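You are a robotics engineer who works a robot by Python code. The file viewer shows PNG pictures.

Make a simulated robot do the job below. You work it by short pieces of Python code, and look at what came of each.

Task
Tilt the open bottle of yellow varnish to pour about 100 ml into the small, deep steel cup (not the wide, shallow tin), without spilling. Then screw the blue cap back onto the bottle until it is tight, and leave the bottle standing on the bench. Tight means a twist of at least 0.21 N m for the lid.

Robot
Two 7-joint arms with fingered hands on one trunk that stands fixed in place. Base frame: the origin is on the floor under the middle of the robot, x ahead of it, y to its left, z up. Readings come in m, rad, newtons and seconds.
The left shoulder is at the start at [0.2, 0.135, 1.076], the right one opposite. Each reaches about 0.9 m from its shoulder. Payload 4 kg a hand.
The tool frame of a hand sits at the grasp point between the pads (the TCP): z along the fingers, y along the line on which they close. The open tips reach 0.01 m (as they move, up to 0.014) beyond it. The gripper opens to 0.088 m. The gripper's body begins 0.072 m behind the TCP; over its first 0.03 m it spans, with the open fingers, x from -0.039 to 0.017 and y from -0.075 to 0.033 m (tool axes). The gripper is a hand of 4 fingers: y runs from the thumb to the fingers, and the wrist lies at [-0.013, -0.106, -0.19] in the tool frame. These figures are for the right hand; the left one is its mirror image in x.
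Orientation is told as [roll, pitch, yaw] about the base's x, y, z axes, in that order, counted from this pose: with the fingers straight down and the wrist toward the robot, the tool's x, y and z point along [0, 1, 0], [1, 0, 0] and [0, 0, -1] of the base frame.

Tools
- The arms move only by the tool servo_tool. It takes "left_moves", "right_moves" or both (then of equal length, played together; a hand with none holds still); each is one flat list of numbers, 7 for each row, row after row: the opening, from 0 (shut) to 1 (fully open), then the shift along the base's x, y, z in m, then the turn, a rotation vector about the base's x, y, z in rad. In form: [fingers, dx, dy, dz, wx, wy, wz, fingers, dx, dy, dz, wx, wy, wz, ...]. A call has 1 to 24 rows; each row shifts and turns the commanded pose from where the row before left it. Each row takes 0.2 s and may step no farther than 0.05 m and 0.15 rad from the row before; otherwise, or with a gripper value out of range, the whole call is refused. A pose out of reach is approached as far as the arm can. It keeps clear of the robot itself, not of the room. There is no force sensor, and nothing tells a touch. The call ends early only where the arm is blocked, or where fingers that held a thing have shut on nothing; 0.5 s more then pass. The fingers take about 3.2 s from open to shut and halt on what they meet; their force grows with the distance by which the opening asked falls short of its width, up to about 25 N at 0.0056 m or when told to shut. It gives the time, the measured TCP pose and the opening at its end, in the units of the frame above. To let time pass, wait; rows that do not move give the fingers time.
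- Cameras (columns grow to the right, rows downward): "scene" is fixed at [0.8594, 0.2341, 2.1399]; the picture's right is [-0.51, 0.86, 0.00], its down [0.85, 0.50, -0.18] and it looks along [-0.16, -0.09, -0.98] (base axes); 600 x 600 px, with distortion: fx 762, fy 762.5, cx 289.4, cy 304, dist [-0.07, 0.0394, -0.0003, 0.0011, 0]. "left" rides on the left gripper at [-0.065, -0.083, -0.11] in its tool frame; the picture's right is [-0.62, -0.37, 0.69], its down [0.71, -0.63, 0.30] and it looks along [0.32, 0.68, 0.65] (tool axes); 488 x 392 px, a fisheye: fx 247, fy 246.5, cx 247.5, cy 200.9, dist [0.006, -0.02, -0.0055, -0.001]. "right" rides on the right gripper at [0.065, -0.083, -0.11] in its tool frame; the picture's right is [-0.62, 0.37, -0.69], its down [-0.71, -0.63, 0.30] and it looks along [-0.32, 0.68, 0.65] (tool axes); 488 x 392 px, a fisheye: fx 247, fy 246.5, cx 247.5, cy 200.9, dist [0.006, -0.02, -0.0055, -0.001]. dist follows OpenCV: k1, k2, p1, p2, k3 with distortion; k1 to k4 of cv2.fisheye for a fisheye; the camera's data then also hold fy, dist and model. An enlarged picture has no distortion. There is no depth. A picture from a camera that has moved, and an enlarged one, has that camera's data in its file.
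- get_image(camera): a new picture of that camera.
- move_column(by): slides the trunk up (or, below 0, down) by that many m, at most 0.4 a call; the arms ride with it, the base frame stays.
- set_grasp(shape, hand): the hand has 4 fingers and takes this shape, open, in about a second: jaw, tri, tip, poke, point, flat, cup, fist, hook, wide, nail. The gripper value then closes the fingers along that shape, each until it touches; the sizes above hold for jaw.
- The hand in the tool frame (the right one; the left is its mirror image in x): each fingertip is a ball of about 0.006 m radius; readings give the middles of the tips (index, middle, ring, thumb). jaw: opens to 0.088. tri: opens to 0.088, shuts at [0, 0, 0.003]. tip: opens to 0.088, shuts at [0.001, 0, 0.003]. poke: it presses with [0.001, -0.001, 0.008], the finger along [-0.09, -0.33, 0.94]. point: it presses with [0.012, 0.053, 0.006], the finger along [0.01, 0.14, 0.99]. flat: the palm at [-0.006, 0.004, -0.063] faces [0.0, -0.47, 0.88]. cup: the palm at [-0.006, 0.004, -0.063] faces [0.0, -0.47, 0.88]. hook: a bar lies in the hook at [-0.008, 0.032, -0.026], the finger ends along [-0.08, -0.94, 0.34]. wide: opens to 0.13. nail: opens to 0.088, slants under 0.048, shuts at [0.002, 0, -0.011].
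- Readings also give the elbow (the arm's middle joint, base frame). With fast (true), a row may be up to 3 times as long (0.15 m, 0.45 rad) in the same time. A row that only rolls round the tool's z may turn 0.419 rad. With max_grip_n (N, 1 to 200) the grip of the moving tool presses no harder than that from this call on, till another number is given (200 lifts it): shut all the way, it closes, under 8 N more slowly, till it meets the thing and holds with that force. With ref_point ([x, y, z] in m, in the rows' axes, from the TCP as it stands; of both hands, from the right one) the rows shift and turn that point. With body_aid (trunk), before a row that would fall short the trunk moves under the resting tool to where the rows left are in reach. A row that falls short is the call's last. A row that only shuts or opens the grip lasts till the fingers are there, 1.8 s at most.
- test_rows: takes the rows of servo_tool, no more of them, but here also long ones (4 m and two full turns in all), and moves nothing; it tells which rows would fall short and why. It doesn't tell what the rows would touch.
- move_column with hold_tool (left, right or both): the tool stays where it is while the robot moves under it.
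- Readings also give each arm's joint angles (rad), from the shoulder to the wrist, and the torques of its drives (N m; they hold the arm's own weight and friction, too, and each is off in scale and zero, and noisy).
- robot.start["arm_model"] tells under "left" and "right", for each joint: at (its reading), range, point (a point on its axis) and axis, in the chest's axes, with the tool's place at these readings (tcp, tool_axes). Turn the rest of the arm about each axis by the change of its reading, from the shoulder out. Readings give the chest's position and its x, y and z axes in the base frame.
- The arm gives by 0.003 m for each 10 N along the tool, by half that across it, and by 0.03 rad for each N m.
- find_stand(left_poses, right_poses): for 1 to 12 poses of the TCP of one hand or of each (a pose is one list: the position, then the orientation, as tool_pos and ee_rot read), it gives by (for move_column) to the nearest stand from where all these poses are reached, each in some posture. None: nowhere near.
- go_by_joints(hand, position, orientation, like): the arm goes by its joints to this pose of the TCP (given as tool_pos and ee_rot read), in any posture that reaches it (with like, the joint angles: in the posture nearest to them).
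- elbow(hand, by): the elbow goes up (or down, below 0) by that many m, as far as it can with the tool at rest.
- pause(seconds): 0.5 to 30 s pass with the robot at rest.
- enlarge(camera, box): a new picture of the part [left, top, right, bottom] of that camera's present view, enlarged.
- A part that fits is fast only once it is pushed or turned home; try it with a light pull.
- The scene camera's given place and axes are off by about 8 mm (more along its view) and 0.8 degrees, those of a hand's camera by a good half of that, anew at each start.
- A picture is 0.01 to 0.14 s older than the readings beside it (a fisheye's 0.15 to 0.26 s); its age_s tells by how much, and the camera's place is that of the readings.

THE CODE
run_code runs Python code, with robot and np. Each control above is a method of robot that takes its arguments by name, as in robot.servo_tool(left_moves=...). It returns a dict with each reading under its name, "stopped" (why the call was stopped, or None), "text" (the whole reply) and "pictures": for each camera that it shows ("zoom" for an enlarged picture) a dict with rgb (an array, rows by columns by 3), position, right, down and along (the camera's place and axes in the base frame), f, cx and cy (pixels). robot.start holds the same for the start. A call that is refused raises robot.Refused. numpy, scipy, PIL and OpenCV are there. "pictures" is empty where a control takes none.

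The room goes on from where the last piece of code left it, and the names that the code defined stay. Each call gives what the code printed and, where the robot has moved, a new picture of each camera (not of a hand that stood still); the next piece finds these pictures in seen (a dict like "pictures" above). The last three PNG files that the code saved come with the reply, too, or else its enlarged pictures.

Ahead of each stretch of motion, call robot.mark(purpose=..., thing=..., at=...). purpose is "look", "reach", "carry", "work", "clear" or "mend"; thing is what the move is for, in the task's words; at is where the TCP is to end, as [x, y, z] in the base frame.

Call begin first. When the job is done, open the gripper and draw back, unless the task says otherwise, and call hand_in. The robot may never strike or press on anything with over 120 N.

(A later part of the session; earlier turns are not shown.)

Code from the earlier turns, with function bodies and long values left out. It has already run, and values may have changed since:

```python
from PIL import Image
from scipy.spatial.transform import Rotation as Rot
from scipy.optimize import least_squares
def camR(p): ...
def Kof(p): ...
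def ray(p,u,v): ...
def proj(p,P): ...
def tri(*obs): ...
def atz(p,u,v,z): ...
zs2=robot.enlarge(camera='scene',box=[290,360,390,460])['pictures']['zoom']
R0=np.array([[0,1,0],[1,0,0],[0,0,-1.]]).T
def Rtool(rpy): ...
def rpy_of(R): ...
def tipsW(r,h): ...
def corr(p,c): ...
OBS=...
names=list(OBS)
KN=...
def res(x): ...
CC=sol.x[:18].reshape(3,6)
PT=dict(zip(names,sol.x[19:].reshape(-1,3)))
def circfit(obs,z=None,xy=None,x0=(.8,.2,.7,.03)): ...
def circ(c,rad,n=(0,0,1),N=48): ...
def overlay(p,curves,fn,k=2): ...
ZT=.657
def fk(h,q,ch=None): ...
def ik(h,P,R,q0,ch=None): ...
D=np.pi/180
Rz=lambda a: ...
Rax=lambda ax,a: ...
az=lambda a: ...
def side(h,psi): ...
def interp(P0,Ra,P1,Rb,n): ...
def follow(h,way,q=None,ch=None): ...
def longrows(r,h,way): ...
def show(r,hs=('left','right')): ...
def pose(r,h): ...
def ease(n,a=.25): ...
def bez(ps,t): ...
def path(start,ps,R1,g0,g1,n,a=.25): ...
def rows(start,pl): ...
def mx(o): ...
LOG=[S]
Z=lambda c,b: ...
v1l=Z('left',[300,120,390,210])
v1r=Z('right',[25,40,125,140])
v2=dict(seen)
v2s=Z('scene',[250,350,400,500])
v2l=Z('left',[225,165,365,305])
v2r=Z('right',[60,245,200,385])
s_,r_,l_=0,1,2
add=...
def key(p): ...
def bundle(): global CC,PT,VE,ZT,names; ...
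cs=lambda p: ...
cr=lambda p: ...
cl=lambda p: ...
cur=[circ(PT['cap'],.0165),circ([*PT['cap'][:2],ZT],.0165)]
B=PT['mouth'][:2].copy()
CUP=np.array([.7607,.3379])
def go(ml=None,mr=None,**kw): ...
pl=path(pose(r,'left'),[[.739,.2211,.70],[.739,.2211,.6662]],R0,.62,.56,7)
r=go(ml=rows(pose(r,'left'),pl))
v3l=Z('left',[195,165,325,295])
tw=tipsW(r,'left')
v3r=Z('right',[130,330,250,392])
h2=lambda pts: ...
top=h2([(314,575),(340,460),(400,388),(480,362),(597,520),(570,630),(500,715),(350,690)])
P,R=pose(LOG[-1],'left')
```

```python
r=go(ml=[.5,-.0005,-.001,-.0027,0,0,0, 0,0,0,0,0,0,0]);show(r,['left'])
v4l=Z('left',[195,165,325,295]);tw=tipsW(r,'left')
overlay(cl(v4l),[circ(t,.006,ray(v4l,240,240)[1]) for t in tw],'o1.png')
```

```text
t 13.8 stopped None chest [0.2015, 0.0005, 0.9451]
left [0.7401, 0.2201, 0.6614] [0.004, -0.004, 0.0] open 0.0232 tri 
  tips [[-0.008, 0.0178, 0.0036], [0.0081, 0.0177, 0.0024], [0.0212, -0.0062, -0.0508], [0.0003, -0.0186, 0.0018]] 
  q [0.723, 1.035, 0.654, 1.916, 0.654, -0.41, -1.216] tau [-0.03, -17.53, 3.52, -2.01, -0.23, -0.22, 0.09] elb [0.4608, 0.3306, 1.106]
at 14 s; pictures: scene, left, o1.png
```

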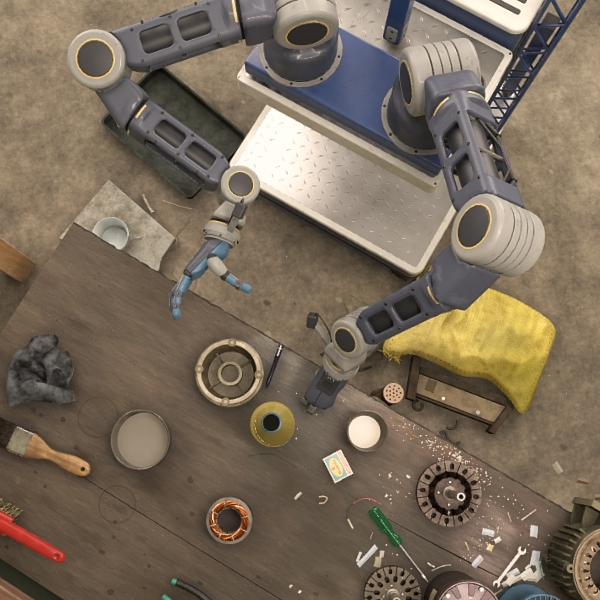

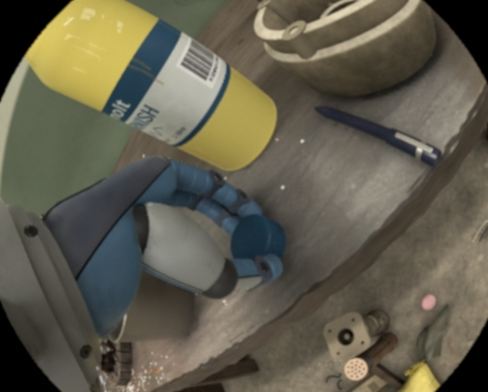

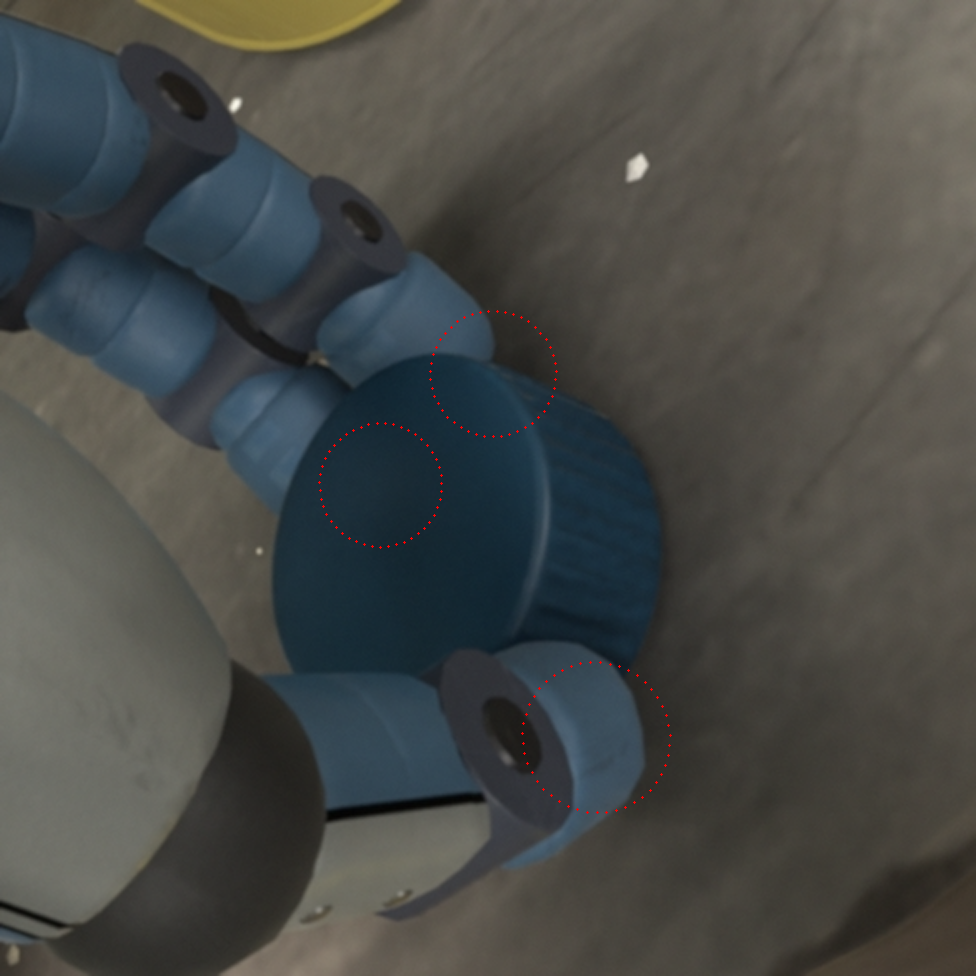

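```python
r=LOG[-1];P,R=pose(r,'right');v4s=Z('scene',[140,170,300,330])
overlay(cs(v4s),[circ(P+R@[0,0,-.012],.038),P[None]]+[circ(t,.006) for t in tipsW(r,'right')],'o1.png')
```

```text
at 14 s; pictures: o1.png
```

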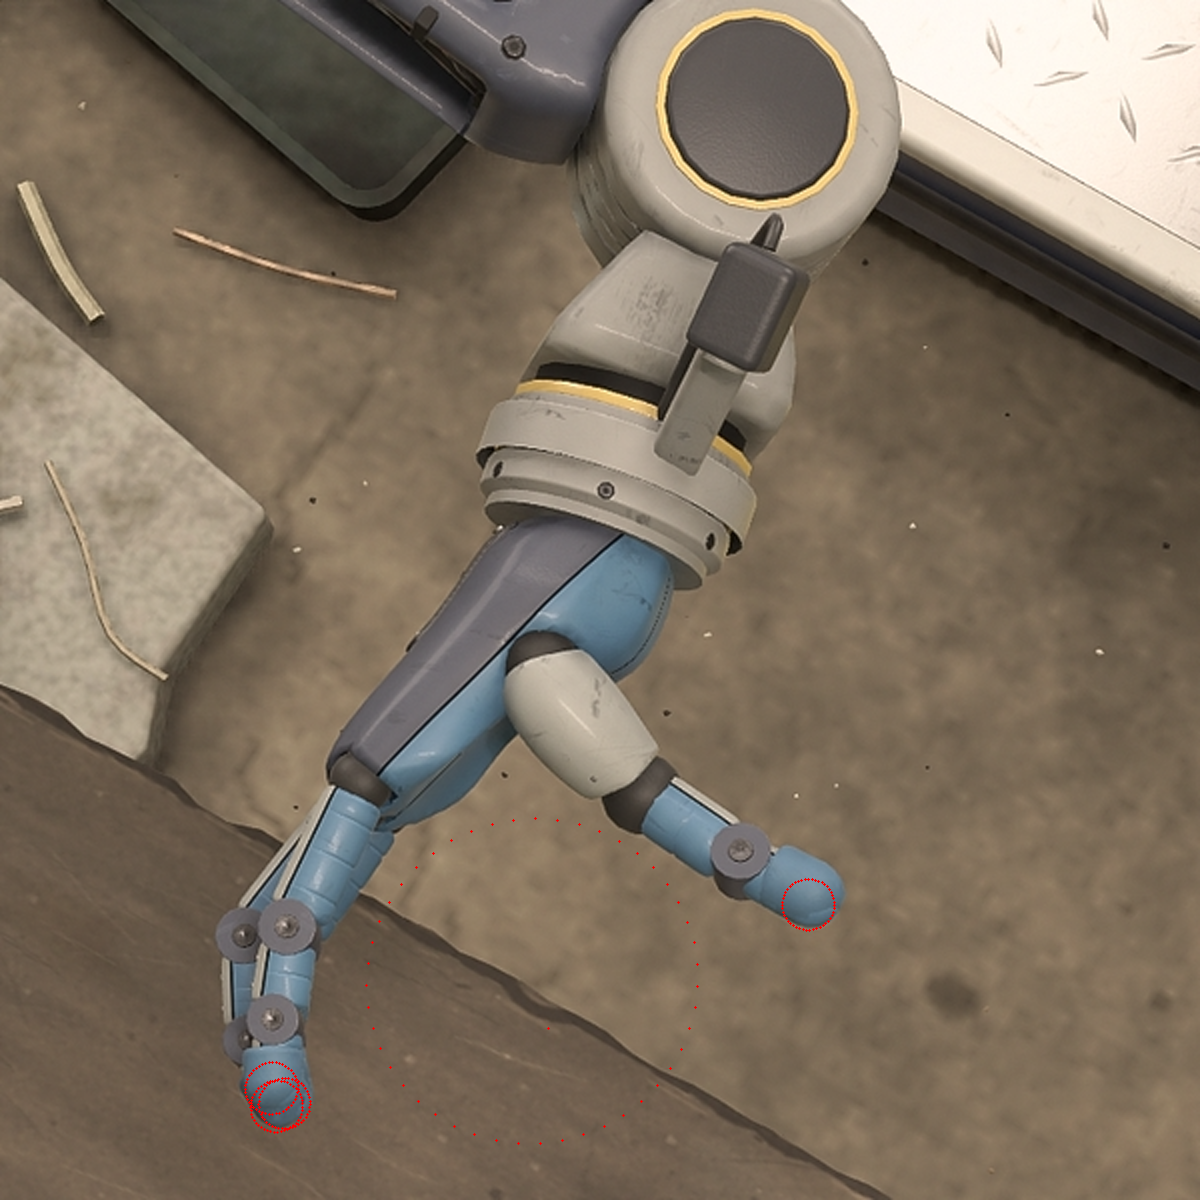

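```python
r=LOG[-1]
PSI=55;G=np.array([*B,.772])+.010*az(PSI)
pl=path(pose(r,'left'),[[.738,.22,.80],[.66,.28,.80],[.657,.436,.79]],R0,0,0,16)
pr=path(pose(r,'right'),[G-.13*az(PSI)+[0,0,.012],G-.08*az(PSI),G-.018*az(PSI)],side('right',PSI),.9,.9,12)
ml=rows(pose(r,'left'),pl)+[0,0,0,0,0,0,0]*4;mr=[.9,0,0,0,0,0,0]*8+rows(pose(r,'right'),pr);print(mx(ml),mx(mr))
t_=robot.test_rows(left_moves=ml,right_moves=mr)['text'];print(t_)
# least distance between the hands along the way
kp=np.array([[0,0,0],[0,.06,0],[0,-.06,0],[.065,-.083,-.11],[-.013,-.106,-.19],[-.01,-.03,-.1]])
PL=pl+[pl[-1]]*4;PR=[(0,*pose(r,'right'))]*8+pr
dm=[np.linalg.norm((a[1]+(kp*[-1,1,1])@a[2].T)[:,None]-(b[1]+kp@b[2].T)[None],axis=2).min() for a,b in zip(PL,PR)];print(np.round(dm,3))
if t_.startswith('every') and min(dm)>.09:
    robot.mark(purpose='reach',thing='bottle of yellow varnish',at=[float(v) for v in G])
    r=go(ml,mr);show(r)
    v5s=Z('scene',[215,320,405,510]);P,R=pose(r,'right')
    overlay(cs(v5s),[circ(P+R@[0,0,.008],.038),circ([*B,.772],.038),circ([*CUP,.716],.0375)]+[circ(t,.006) for t in tipsW(r,'right')],'o1.png')
```

```text
(20, np.float64(0.0302), np.float64(0.0005)) (20, np.float64(0.0313), np.float64(0.0101))
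every row is in reach
left fingertips at the last pose, as now bent (base frame): [[0.675, 0.428, 0.789], [0.675, 0.444, 0.789], [0.651, 0.458, 0.843], [0.638, 0.436, 0.79]]
right fingertips at the last pose, as now bent (base frame): [[0.882, 0.134, 0.777], [0.884, 0.134, 0.763], [0.882, 0.132, 0.749], [0.776, 0.207, 0.772]]
[0.143 0.137 0.131 0.129 0.135 0.147 0.164 0.184 0.203 0.221 0.239 0.259 0.275 0.279 0.277 0.267 0.254 0.243 0.237 0.235]
t 18.3 stopped None chest [0.2014, 0.0009, 0.9453]
left [0.658, 0.4358, 0.7912] [0.001, 0.003, 0.001] open 0.0227 tri 
  tips [[-0.008, 0.0178, 0.0036], [0.0081, 0.0177, 0.0024], [0.0207, -0.0031, -0.0554], [0.0003, -0.0186, 0.0018]] 
  q [1.084, 0.696, 0.478, 1.841, 0.644, 0.227, -1.377] tau [-0.13, -16.81, 2.36, -3.36, 0.2, -0.11, 0.08] elb [0.3329, 0.3531, 1.2012]
right [0.8342, 0.1761, 0.7717] [1.575, -0.001, -0.605] open 0.1184 wide 
  tips [[0.0054, 0.0637, -0.0068], [-0.009, 0.0652, -0.0054], [-0.0239, 0.0646, -0.0085], [0.0001, -0.0655, -0.0077]] 
  q [0.316, 1.772, 1.25, 1.627, -0.4, -1.086, 0.346] tau [-0.81, -17.78, 7.45, 0.43, -0.69, -0.1, 0.03] elb [0.5459, -0.2093, 0.8636]
at 18 s; pictures: scene, right, left, o1.png
```

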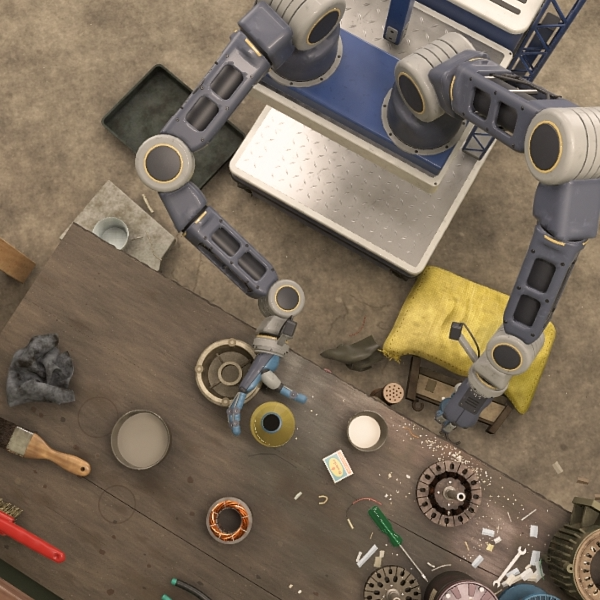

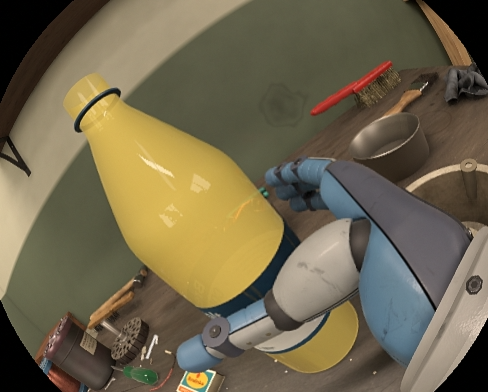

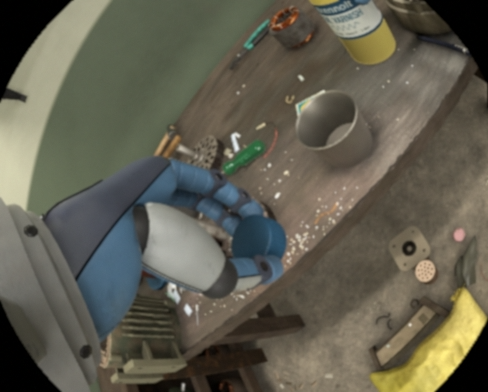

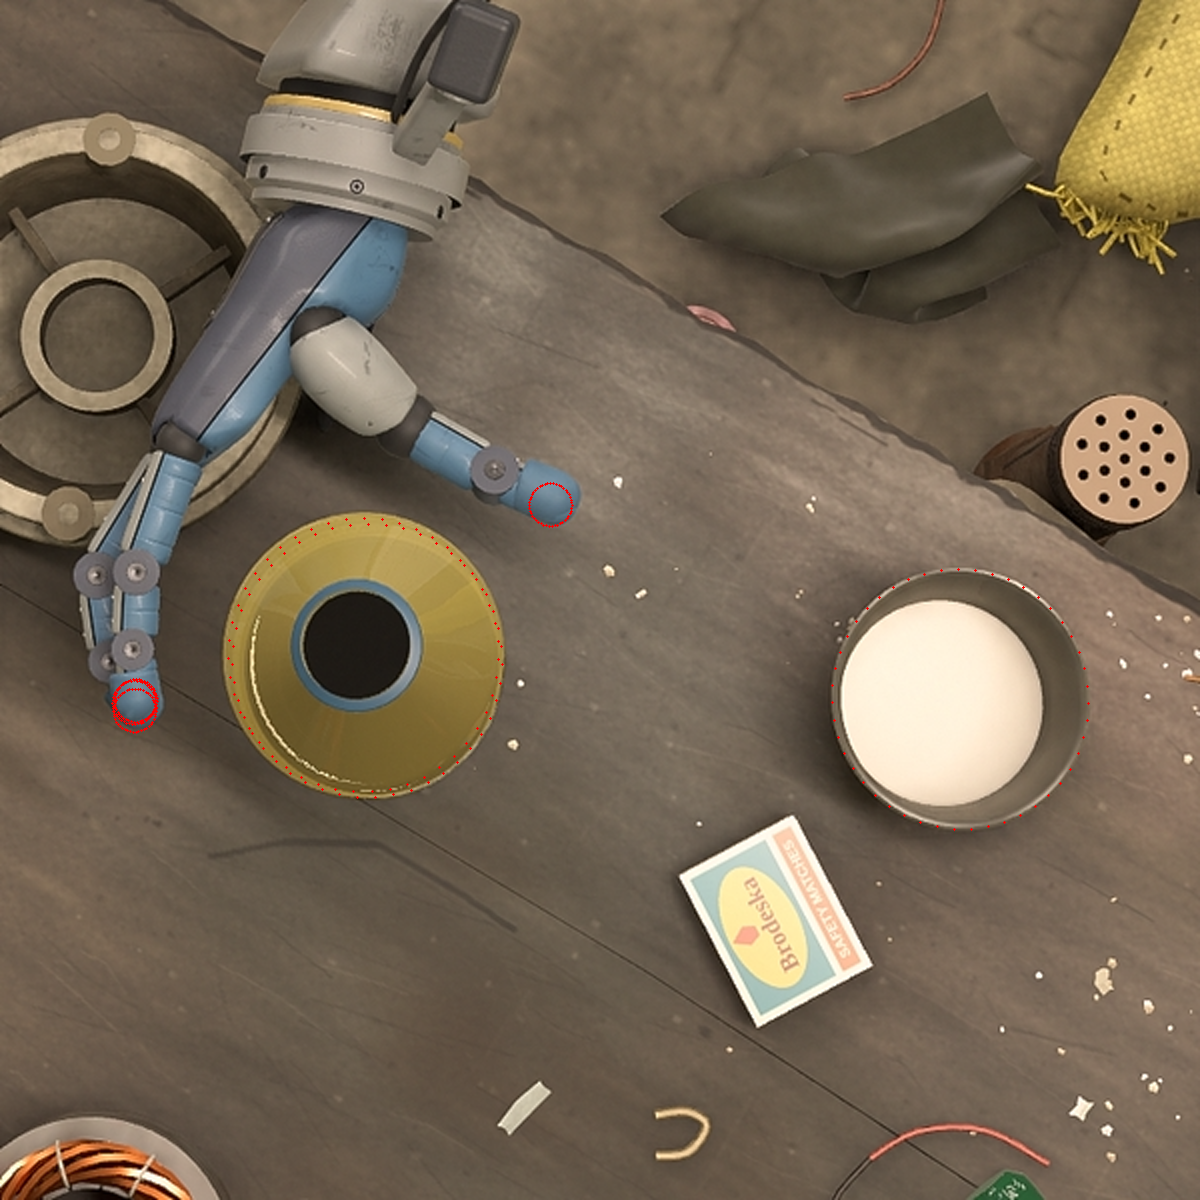

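```python
r=LOG[-1];v5=dict(seen);v5l=Z('left',[285,80,385,180])
pr=path(pose(r,'right'),[G],side('right',PSI),.9,.75,4)
r=go(mr=rows(pose(r,'right'),pr)+[0,0,0,0,0,0,0]);show(r,['right'])
v6s=Z('scene',[215,350,335,470]);P,R=pose(r,'right')
overlay(cs(v6s),[circ([*B,.906],.0141),circ([*B,.824],.0377)]+[circ(t,.006) for t in tipsW(r,'right')],'o1.png')
v6l=Z('left',[290,0,420,100])
overlay(cl(v6l),[circ([*B,.656],.0377)],'o2.png')
overlay(cl(v5l),[circ([*CUP,.716],.0375),circ([*CUP,.658],.0305)],'o3.png')
```

```text
t 21.2 stopped None chest [0.2015, 0.0009, 0.9453]
right [0.8455, 0.1937, 0.7719] [1.574, -0.003, -0.614] open 0.0666 wide 
  tips [[0.0052, 0.0453, 0.0029], [-0.009, 0.0404, 0.0025], [-0.0235, 0.0413, -0.0001], [0.001, -0.0359, 0.0025]] 
  q [0.255, 1.773, 1.265, 1.55, -0.384, -1.075, 0.351] tau [-0.51, -17.39, 6.79, 0.52, -0.63, -0.16, 0.03] elb [0.5475, -0.192, 0.8628]
at 21 s; pictures: scene, right, o1.png, o2.png, o3.png
```

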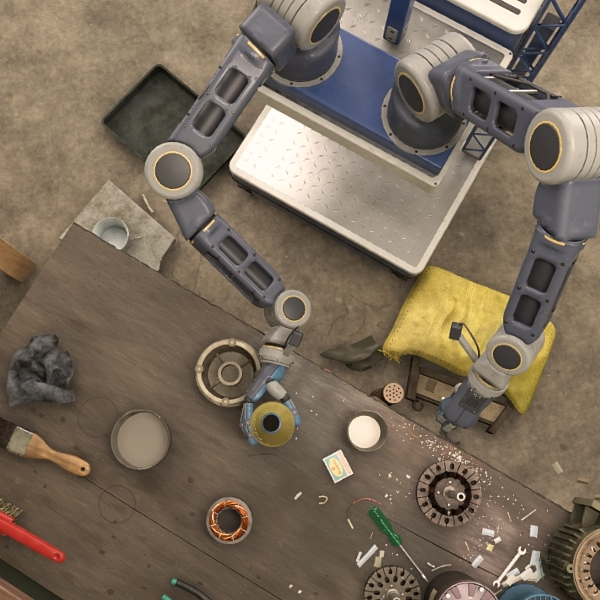

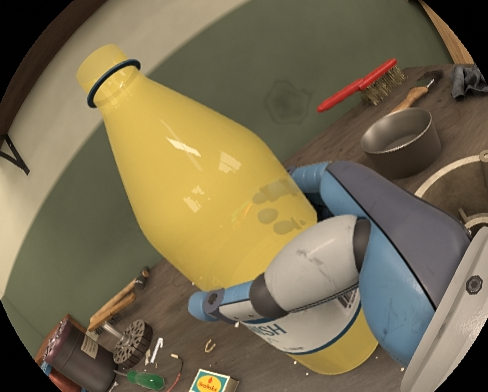

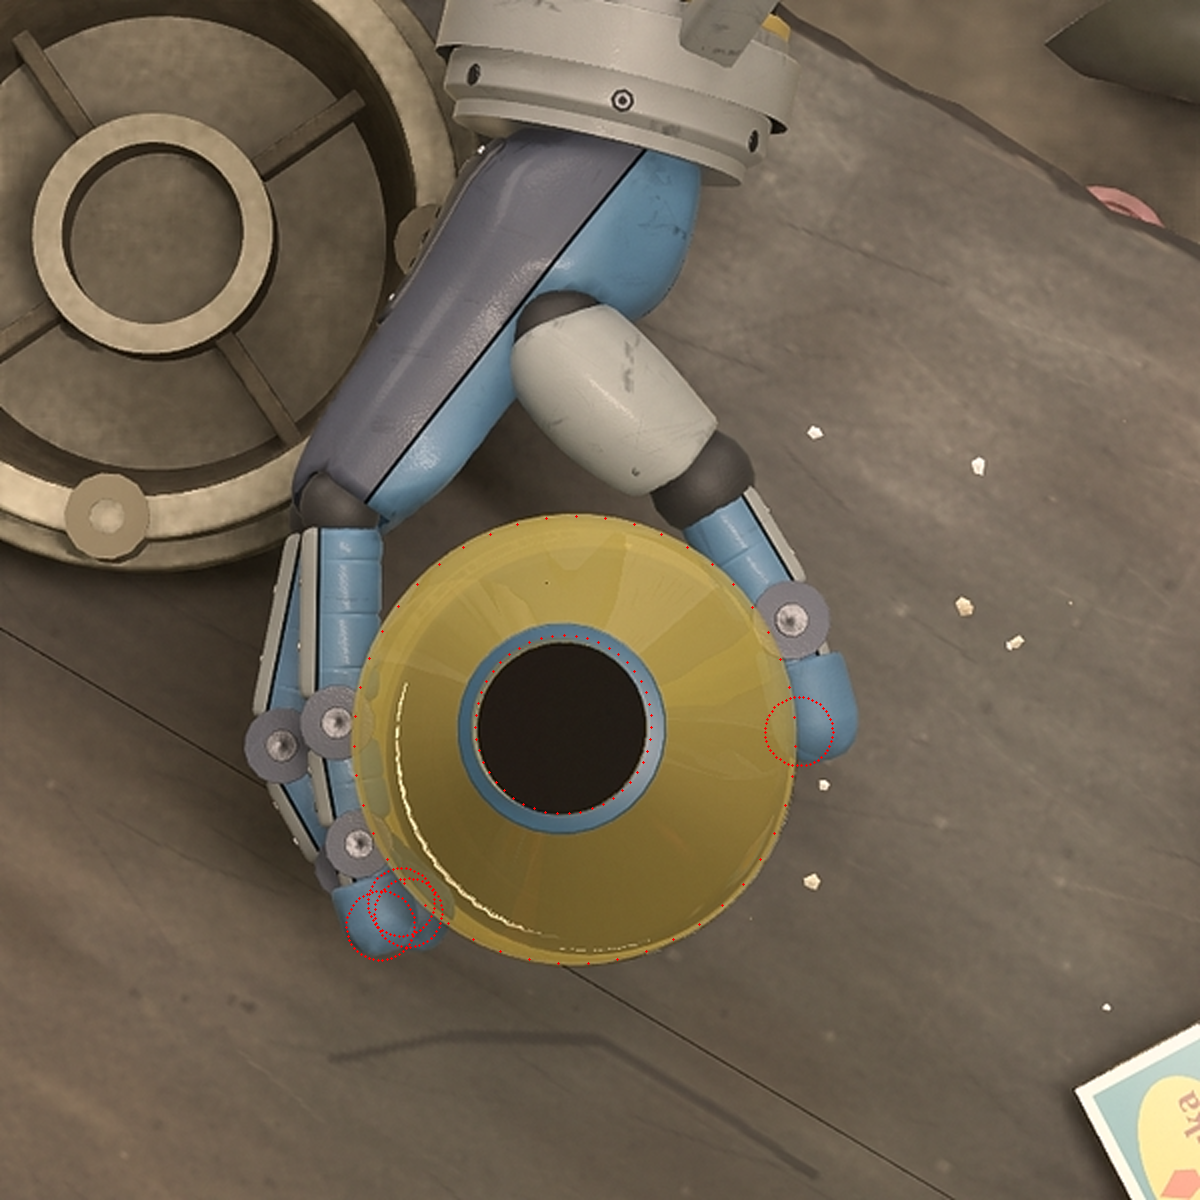

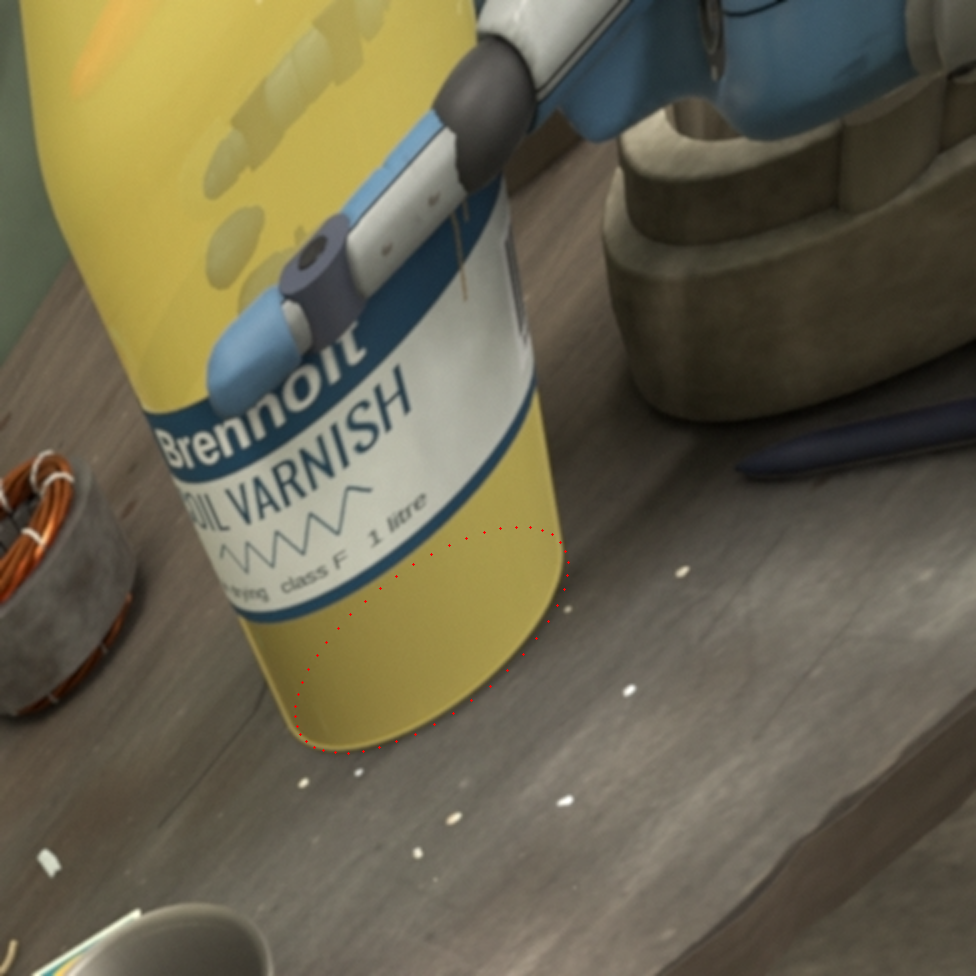

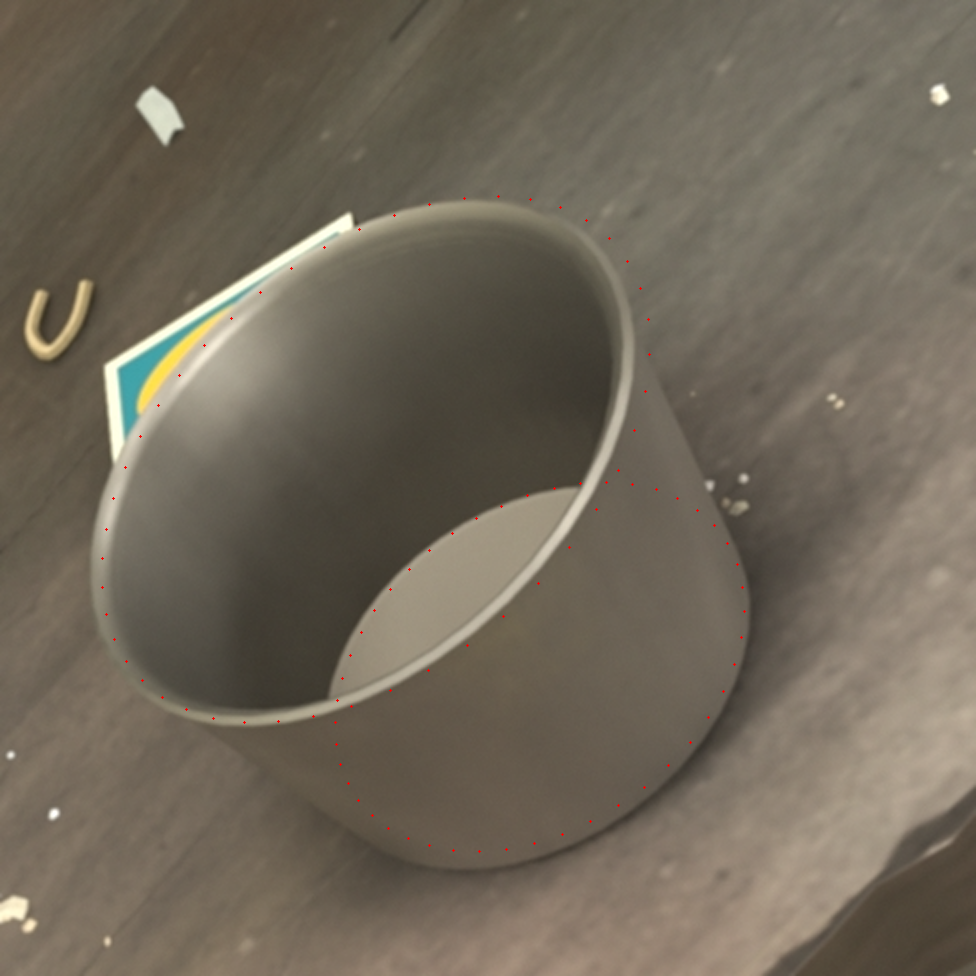

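```python
for k,(u,v) in {'A':(682,571),'B':(629,690),'C':(565,801),'E':(359,772),'F':(303,783),'pen':(735,468)}.items():print(k,proj(cl(v6l),PT[k])*2+.5,(u,v))
print(proj(cl(v6l),PT['D'])*2)
print(proj(cl(v5l),[PT['m3'],PT['m4'],PT['I'],PT['D']])*2)
v6r=Z('right',[60,25,160,125]);v6=dict(seen);Rg=LOG[-1]
# bottle model (height above its base, inner radius)
prof=np.array([[.002,.037],[.166,.037],[.234,.0137],[.251,.0135]])
hh=np.linspace(.002,.251,500);rr=np.interp(hh,*prof.T)
def keepvol(th):
    t=th*D;lev=.251*np.cos(t)-.0135*np.sin(t);u=np.clip((lev-hh*np.cos(t))/np.sin(t)/rr,-1,1)
    return np.sum(rr**2*(np.pi/2+np.arcsin(u)+u*np.sqrt(1-u*u)))*(hh[1]-hh[0])*1e6
print('V0',np.pi*.037**2*.057*1e6,[(t,round(keepvol(t))) for t in range(83,98)])
```

```text
A [[691.7289 564.2033]] (682, 571)
B [[638.6427 683.745 ]] (629, 690)
C [[460.9795 814.0238]] (565, 801)
E [[364.2748 767.302 ]] (359, 772)
F [[307.5948 779.4294]] (303, 783)
pen [[746.0191 460.922 ]] (735, 468)
[[424.0742 848.4136]]
[[356.7258 206.2789]
 [110.3254 359.2305]
 [ 13.8744 907.6294]
 [953.1201  85.5535]]
V0 245.14789953757233 [(83, 488), (84, 450), (85, 412), (86, 373), (87, 334), (88, 296), (89, 259), (90, 222), (91, 187), (92, 153), (93, 122), (94, 93), (95, 67), (96, 47), (97, 33)]
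at 21 s; pictures: 053_zoom.png
```

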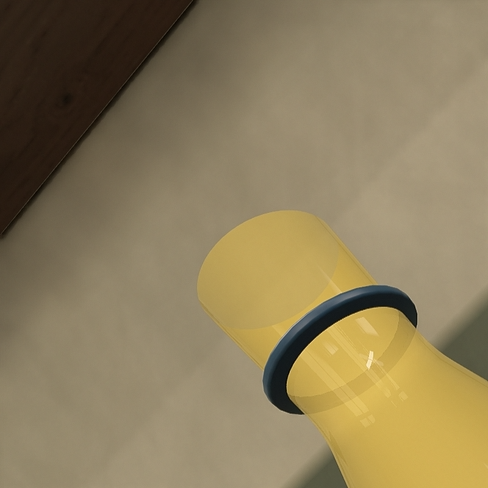

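```python
def addobs(c,p,d):
    for k,uv in d.items():OBS.setdefault(k,[]).append((c,p,*h2([uv])[0]))
addobs(2,v6l,{'A':(682,571),'B':(629,690),'C':(454,818),'D':(418,853),'E':(359,772),'F':(303,783),'pen':(735,468)})
addobs(2,v5l,{'m3':(351,212),'m4':(103,366),'I':(12,909)})
addobs(2,v3l,{'B':(662,171),'E':(255,104)});addobs(2,v4l,{'B':(637,167),'E':(236,103)})
addobs(1,v3r,{'A':(883,630),'B':(763,825),'E':(632,582)})
bundle()
for n in ['mouth','cap','b1']:print(n,PT[n])
zc_=Z('scene',[317,381,417,481]);zc2=Z('left',[290,85,380,175])
rimo=circfit([(cs(v2s),[(386,323),(549,323),(467,241),(467,405)]),(cl(v5l),h2([(91,575),(470,199),(635,350),(250,727),(200,340),(500,610)]))],x0=(.76,.34,.716,.0375));print('rim',rimo)
flo=circfit([(cs(v2s),h2([(785,650),(1040,652),(913,521),(913,781)])),(cl(v5l),h2([(329,695),(370,608),(450,534),(575,488)]))],x0=(.76,.34,.66,.03));print('floor',flo)
rimi=circfit([(cl(v5l),h2([(110,575),(616,360),(250,710),(490,597),(570,495)]))],z=rimo[0][2],x0=(.76,.34,.716,.0375));print('rim inner',rimi)
CUP=rimo[0][:2];ZR=rimo[0][2];ZF=flo[0][2];RF=flo[0][3];RI=rimi[0][3]
rcup=lambda h:RF+(RI-RF)*h/(ZR-ZF)
vcup=lambda h:np.pi*h/3*(RF**2+RF*rcup(h)+rcup(h)**2)*1e6
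print([(h,round(vcup(h/1000),1)) for h in (10,20,25,28,30,32,35,58)])
overlay(cl(zc2),[circ([*CUP,ZR],rimo[0][3]),circ([*CUP,ZF],RF)]+[circ([*CUP,ZF+h],rcup(h)+.0017) for h in(.015,.03,.045)],'o1.png')
overlay(cs(zc_),[circ([*CUP,ZR],rimo[0][3]),circ([*CUP,ZF],RF)],'o2.png')
```

```text
[[-0.0034 -0.0053  0.0059  0.0014 -0.0004  0.0019]
 [-0.0004  0.0009  0.0061  0.0044  0.0064  0.007 ]
 [ 0.0001  0.0021 -0.0002  0.0025 -0.0008  0.0021]] 0.6524859724387275 134.86512552979832
[0.407 0.309 1.316] [-0.0004 -0.      0.0008  0.0011 -0.0001 -0.    ]
[0.408 0.309 1.186] [-0.0001  0.0002 -0.0002 -0.0013  0.0006 -0.0016]
[ 0.546 -0.049  1.177] [-0.0003 -0.0001 -0.0005 -0.0004  0.0013  0.0001]
[ 0.546 -0.047  1.047] [0.0004 0.001  0.0005 0.002  0.     0.0017]
[0.575 0.372 0.902] [ 0.0004 -0.     -0.0007  0.0005  0.0007  0.0009]
[ 0.588 -0.035  0.918] [-0.0005 -0.0002  0.0004 -0.0012 -0.0006 -0.0007]
[0.644 0.155 0.847] [ 0.0005 -0.0002  0.0002  0.0003 -0.0008  0.001 ]
[0.657 0.156 0.774] [ 0.0006  0.0002 -0.0001 -0.0001  0.0003  0.0001]
[0.657 0.156 0.775] [-0.0012  0.0002 -0.     -0.0002 -0.0009 -0.0002]
mouth [0.8401 0.1842 0.9047]
cap [0.7395 0.2208 0.6688]
b1 [0.7735 0.1119 0.7135]
rim (array([0.7616, 0.3379, 0.7147, 0.0377]), np.float64(0.00038788916724577516))
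floor (array([0.7615, 0.3382, 0.6557, 0.0308]), np.float64(0.00015411292101502952))
rim inner (array([0.761 , 0.3381, 0.7147, 0.0349]), np.float64(0.00036904287590722173))
[(10, np.float64(30.5)), (20, np.float64(62.5)), (25, np.float64(78.9)), (28, np.float64(89.0)), (30, np.float64(95.8)), (32, np.float64(102.6)), (35, np.float64(113.0)), (58, np.float64(196.8))]
at 21 s; pictures: o1.png, o2.png
```

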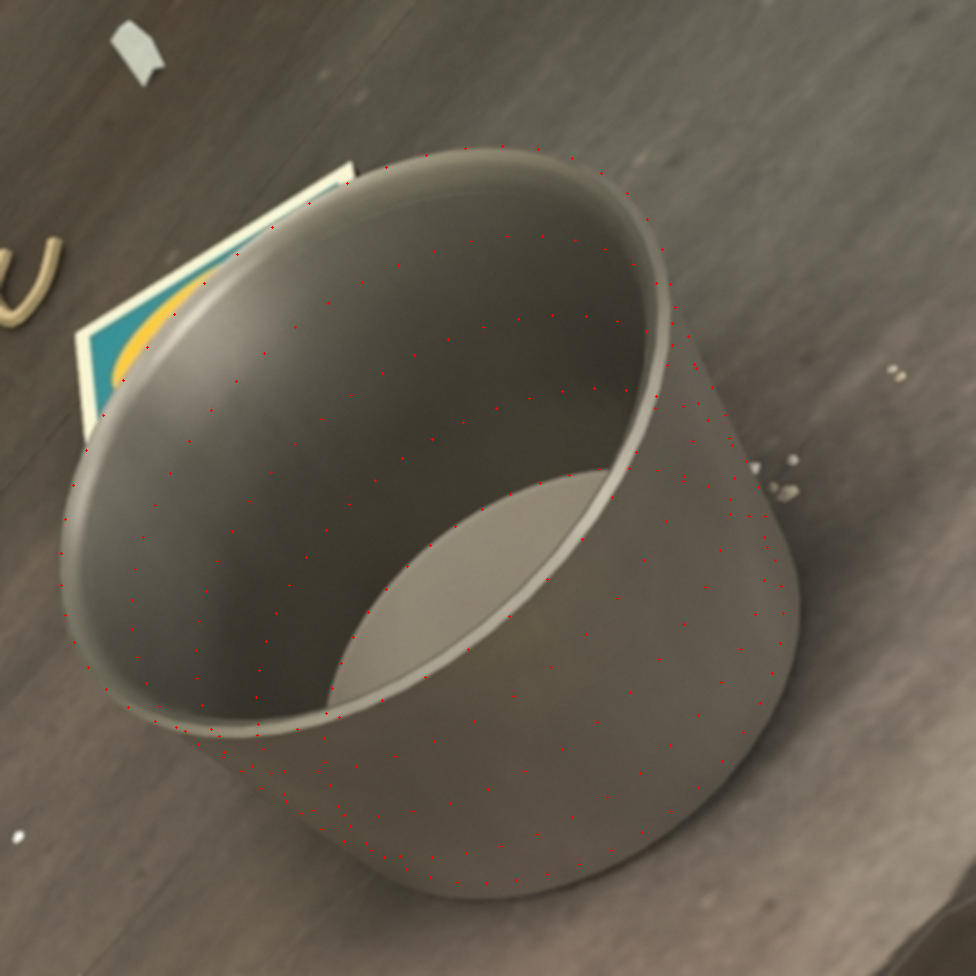

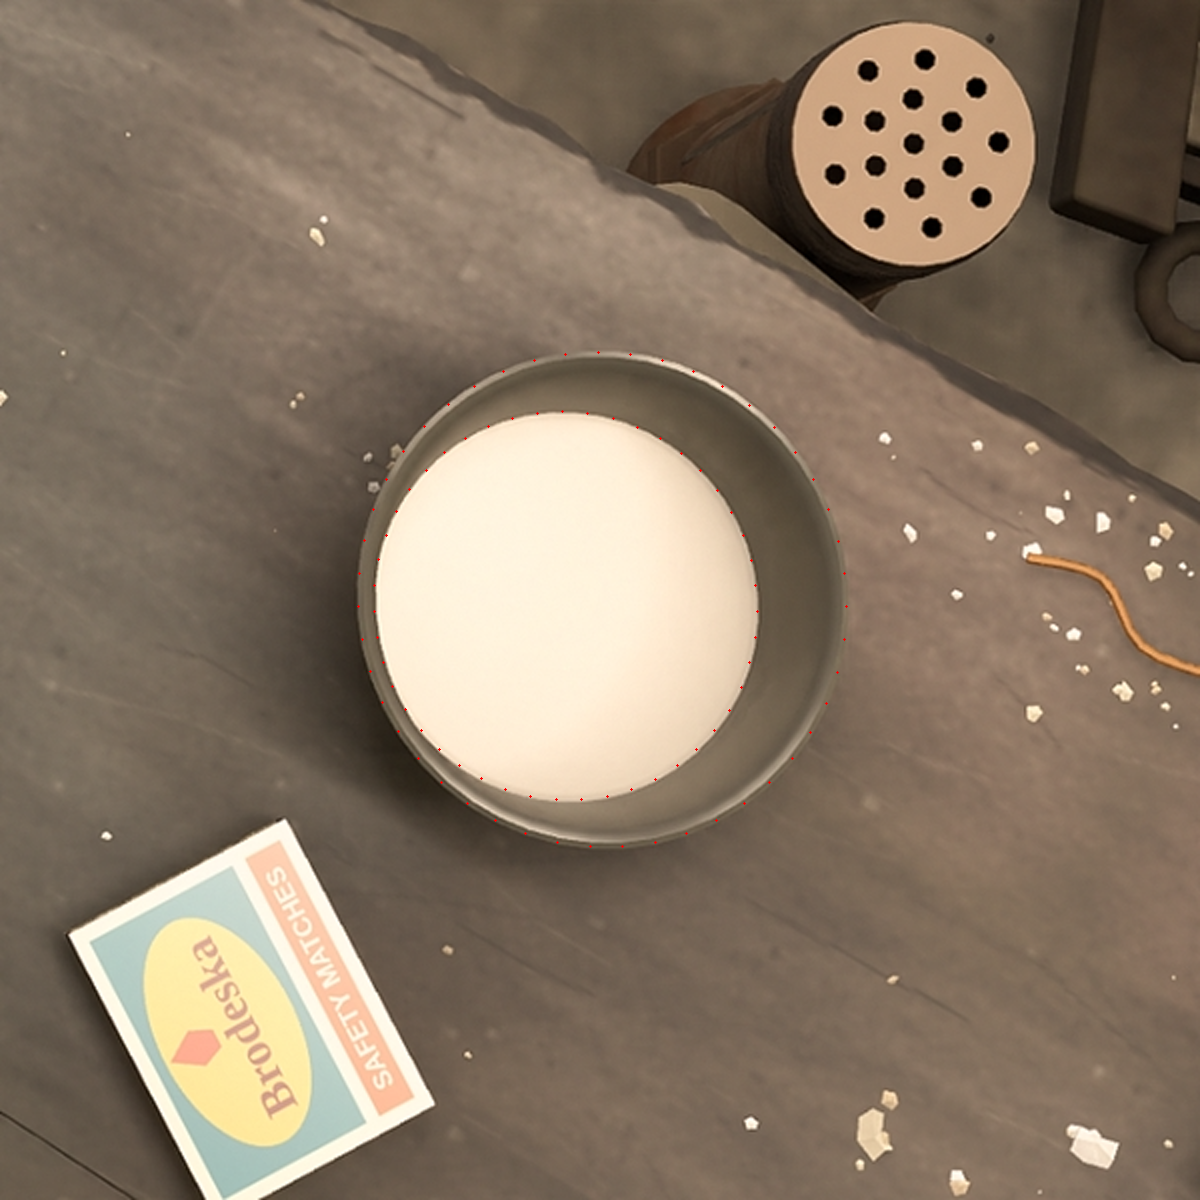

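```python
r=LOG[-1];Pg,Rgm=pose(r,'right');B=PT['mouth'][:2]+[.0005,0]
Mt=Rgm.T@(np.array([*B,.9047])-Pg);At=Rgm.T@np.array([0,0,1.]);Ct=Mt-.1327*At;HB=.9047-ZT
DEL=126;dd=az(DEL);aa=az(DEL-90);a0=az(PSI-30)
C0=Pg+Rgm@Ct;C1=np.array([*CUP,.757])-(.012+.1327)*dd
def bpose(C,th,f):
    R=Rz((DEL-90-(PSI-30))*f)@Rax(a0,-th)@Rgm;return C-R@Ct,R
def clear(P,R):
    pts=np.vstack([circ(Mt-HB*At+k*At,.038,At) for k in(0,.03,.06,.09)]+[circ([-.013,-.05-.6*k,-.115-.8*k],.036,[0,.6,.8]) for k in(0,.03,.06,.09)]+[[[-.039,.02,-.06],[-.039,-.03,-.09],[-.039,.05,-.04],[-.01,-.06,-.02],[-.015,-.06,-.09]]])@R.T+P
    dr=np.linalg.norm(pts[:,:2]-[.7975,.0617],axis=1)-.065;dz=pts[:,2]-.714
    return round(np.hypot(np.maximum(dr,0),np.maximum(dz,0)).min(),3),round((pts[pts[:,0]>.68,2]-ZT).min(),3)
pr=[]
for t in ease(24,.25):
    f=np.clip((t-.1)/.9,0,1);f=f*f/(f+.15)*1.15
    C=bez([C0,C0+[0,0,.07],C1+[0,0,.07],C1+[0,0,.02],C1],t);pr.append((0,*bpose(C,80*f,f)))
mr=rows(pose(r,'right'),pr);print(mx(mr),[clear(*p[1:]) for p in pr],clear(*bpose(C1,94,1)))
t_=robot.test_rows(right_moves=mr)['text'];print(t_)
if t_.startswith('every') and min(clear(*p[1:])[0] for p in pr)>.011:
    robot.mark(purpose='carry',thing='bottle of yellow varnish',at=[float(v) for v in pr[-1][1]])
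    r=go(mr=mr);show(r,['right'])
def bcurves(r):
    P,R=pose(r,'right');M=P+R@Mt;A=R@At
    return [circ(M,.0141,A),circ(M-.016*A,.0168,A),circ(M-HB*A,.0377,A)]
v7s=Z('scene',[200,330,410,520]);v7l=Z('left',[250,20,400,170]);v7r=Z('right',[60,25,160,125])
overlay(cs(v7s),bcurves(r)+[circ([*CUP,ZR],.0377)],'o1.png');overlay(cl(v7l),bcurves(r)+[circ([*CUP,ZR],.0377)],'o2.png')
Image.fromarray(np.hstack([v6r['rgb'],v7r['rgb']])).save('o3.png')
```

```text
(24, np.float64(0.008), np.float64(0.0975)) [(np.float64(0.017), np.float64(0.001)), (np.float64(0.02), np.float64(0.005)), (np.float64(0.025), np.float64(0.011)), (np.float64(0.028), np.float64(0.018)), (np.float64(0.029), np.float64(0.026)), (np.float64(0.028), np.float64(0.032)), (np.float64(0.026), np.float64(0.036)), (np.float64(0.024), np.float64(0.038)), (np.float64(0.022), np.float64(0.038)), (np.float64(0.021), np.float64(0.038)), (np.float64(0.02), np.float64(0.037)), (np.float64(0.02), np.float64(0.036)), (np.float64(0.02), np.float64(0.034)), (np.float64(0.02), np.float64(0.033)), (np.float64(0.021), np.float64(0.032)), (np.float64(0.023), np.float64(0.032)), (np.float64(0.024), np.float64(0.033)), (np.float64(0.026), np.float64(0.034)), (np.float64(0.022), np.float64(0.036)), (np.float64(0.019), np.float64(0.039)), (np.float64(0.016), np.float64(0.042)), (np.float64(0.014), np.float64(0.044)), (np.float64(0.014), np.float64(0.046)), (np.float64(0.013), np.float64(0.046))] (np.float64(0.017), np.float64(0.057))
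every row is in reach
right fingertips at the last pose, as now bent (base frame): [[0.874, 0.239, 0.79], [0.879, 0.227, 0.782], [0.886, 0.214, 0.782], [0.836, 0.222, 0.719]]
t 26.3 stopped None chest [0.2013, 0.0004, 0.9447]
right [0.8534, 0.2256, 0.7506] [0.334, -1.019, 0.337] open 0.0649 wide 
  tips [[0.0052, 0.0469, 0.0037], [-0.0091, 0.0387, 0.0029], [-0.0228, 0.0397, -0.0001], [0.0009, -0.0384, 0.0016]] 
  q [0.061, 1.466, 0.812, 1.421, -0.559, -1.009, -0.358] tau [0.01, -21.27, 6.38, -3.91, -0.66, -1.09, 0.0] elb [0.563, -0.1309, 0.9569]
at 26 s; pictures: scene, right, o1.png, o2.png, o3.png
```

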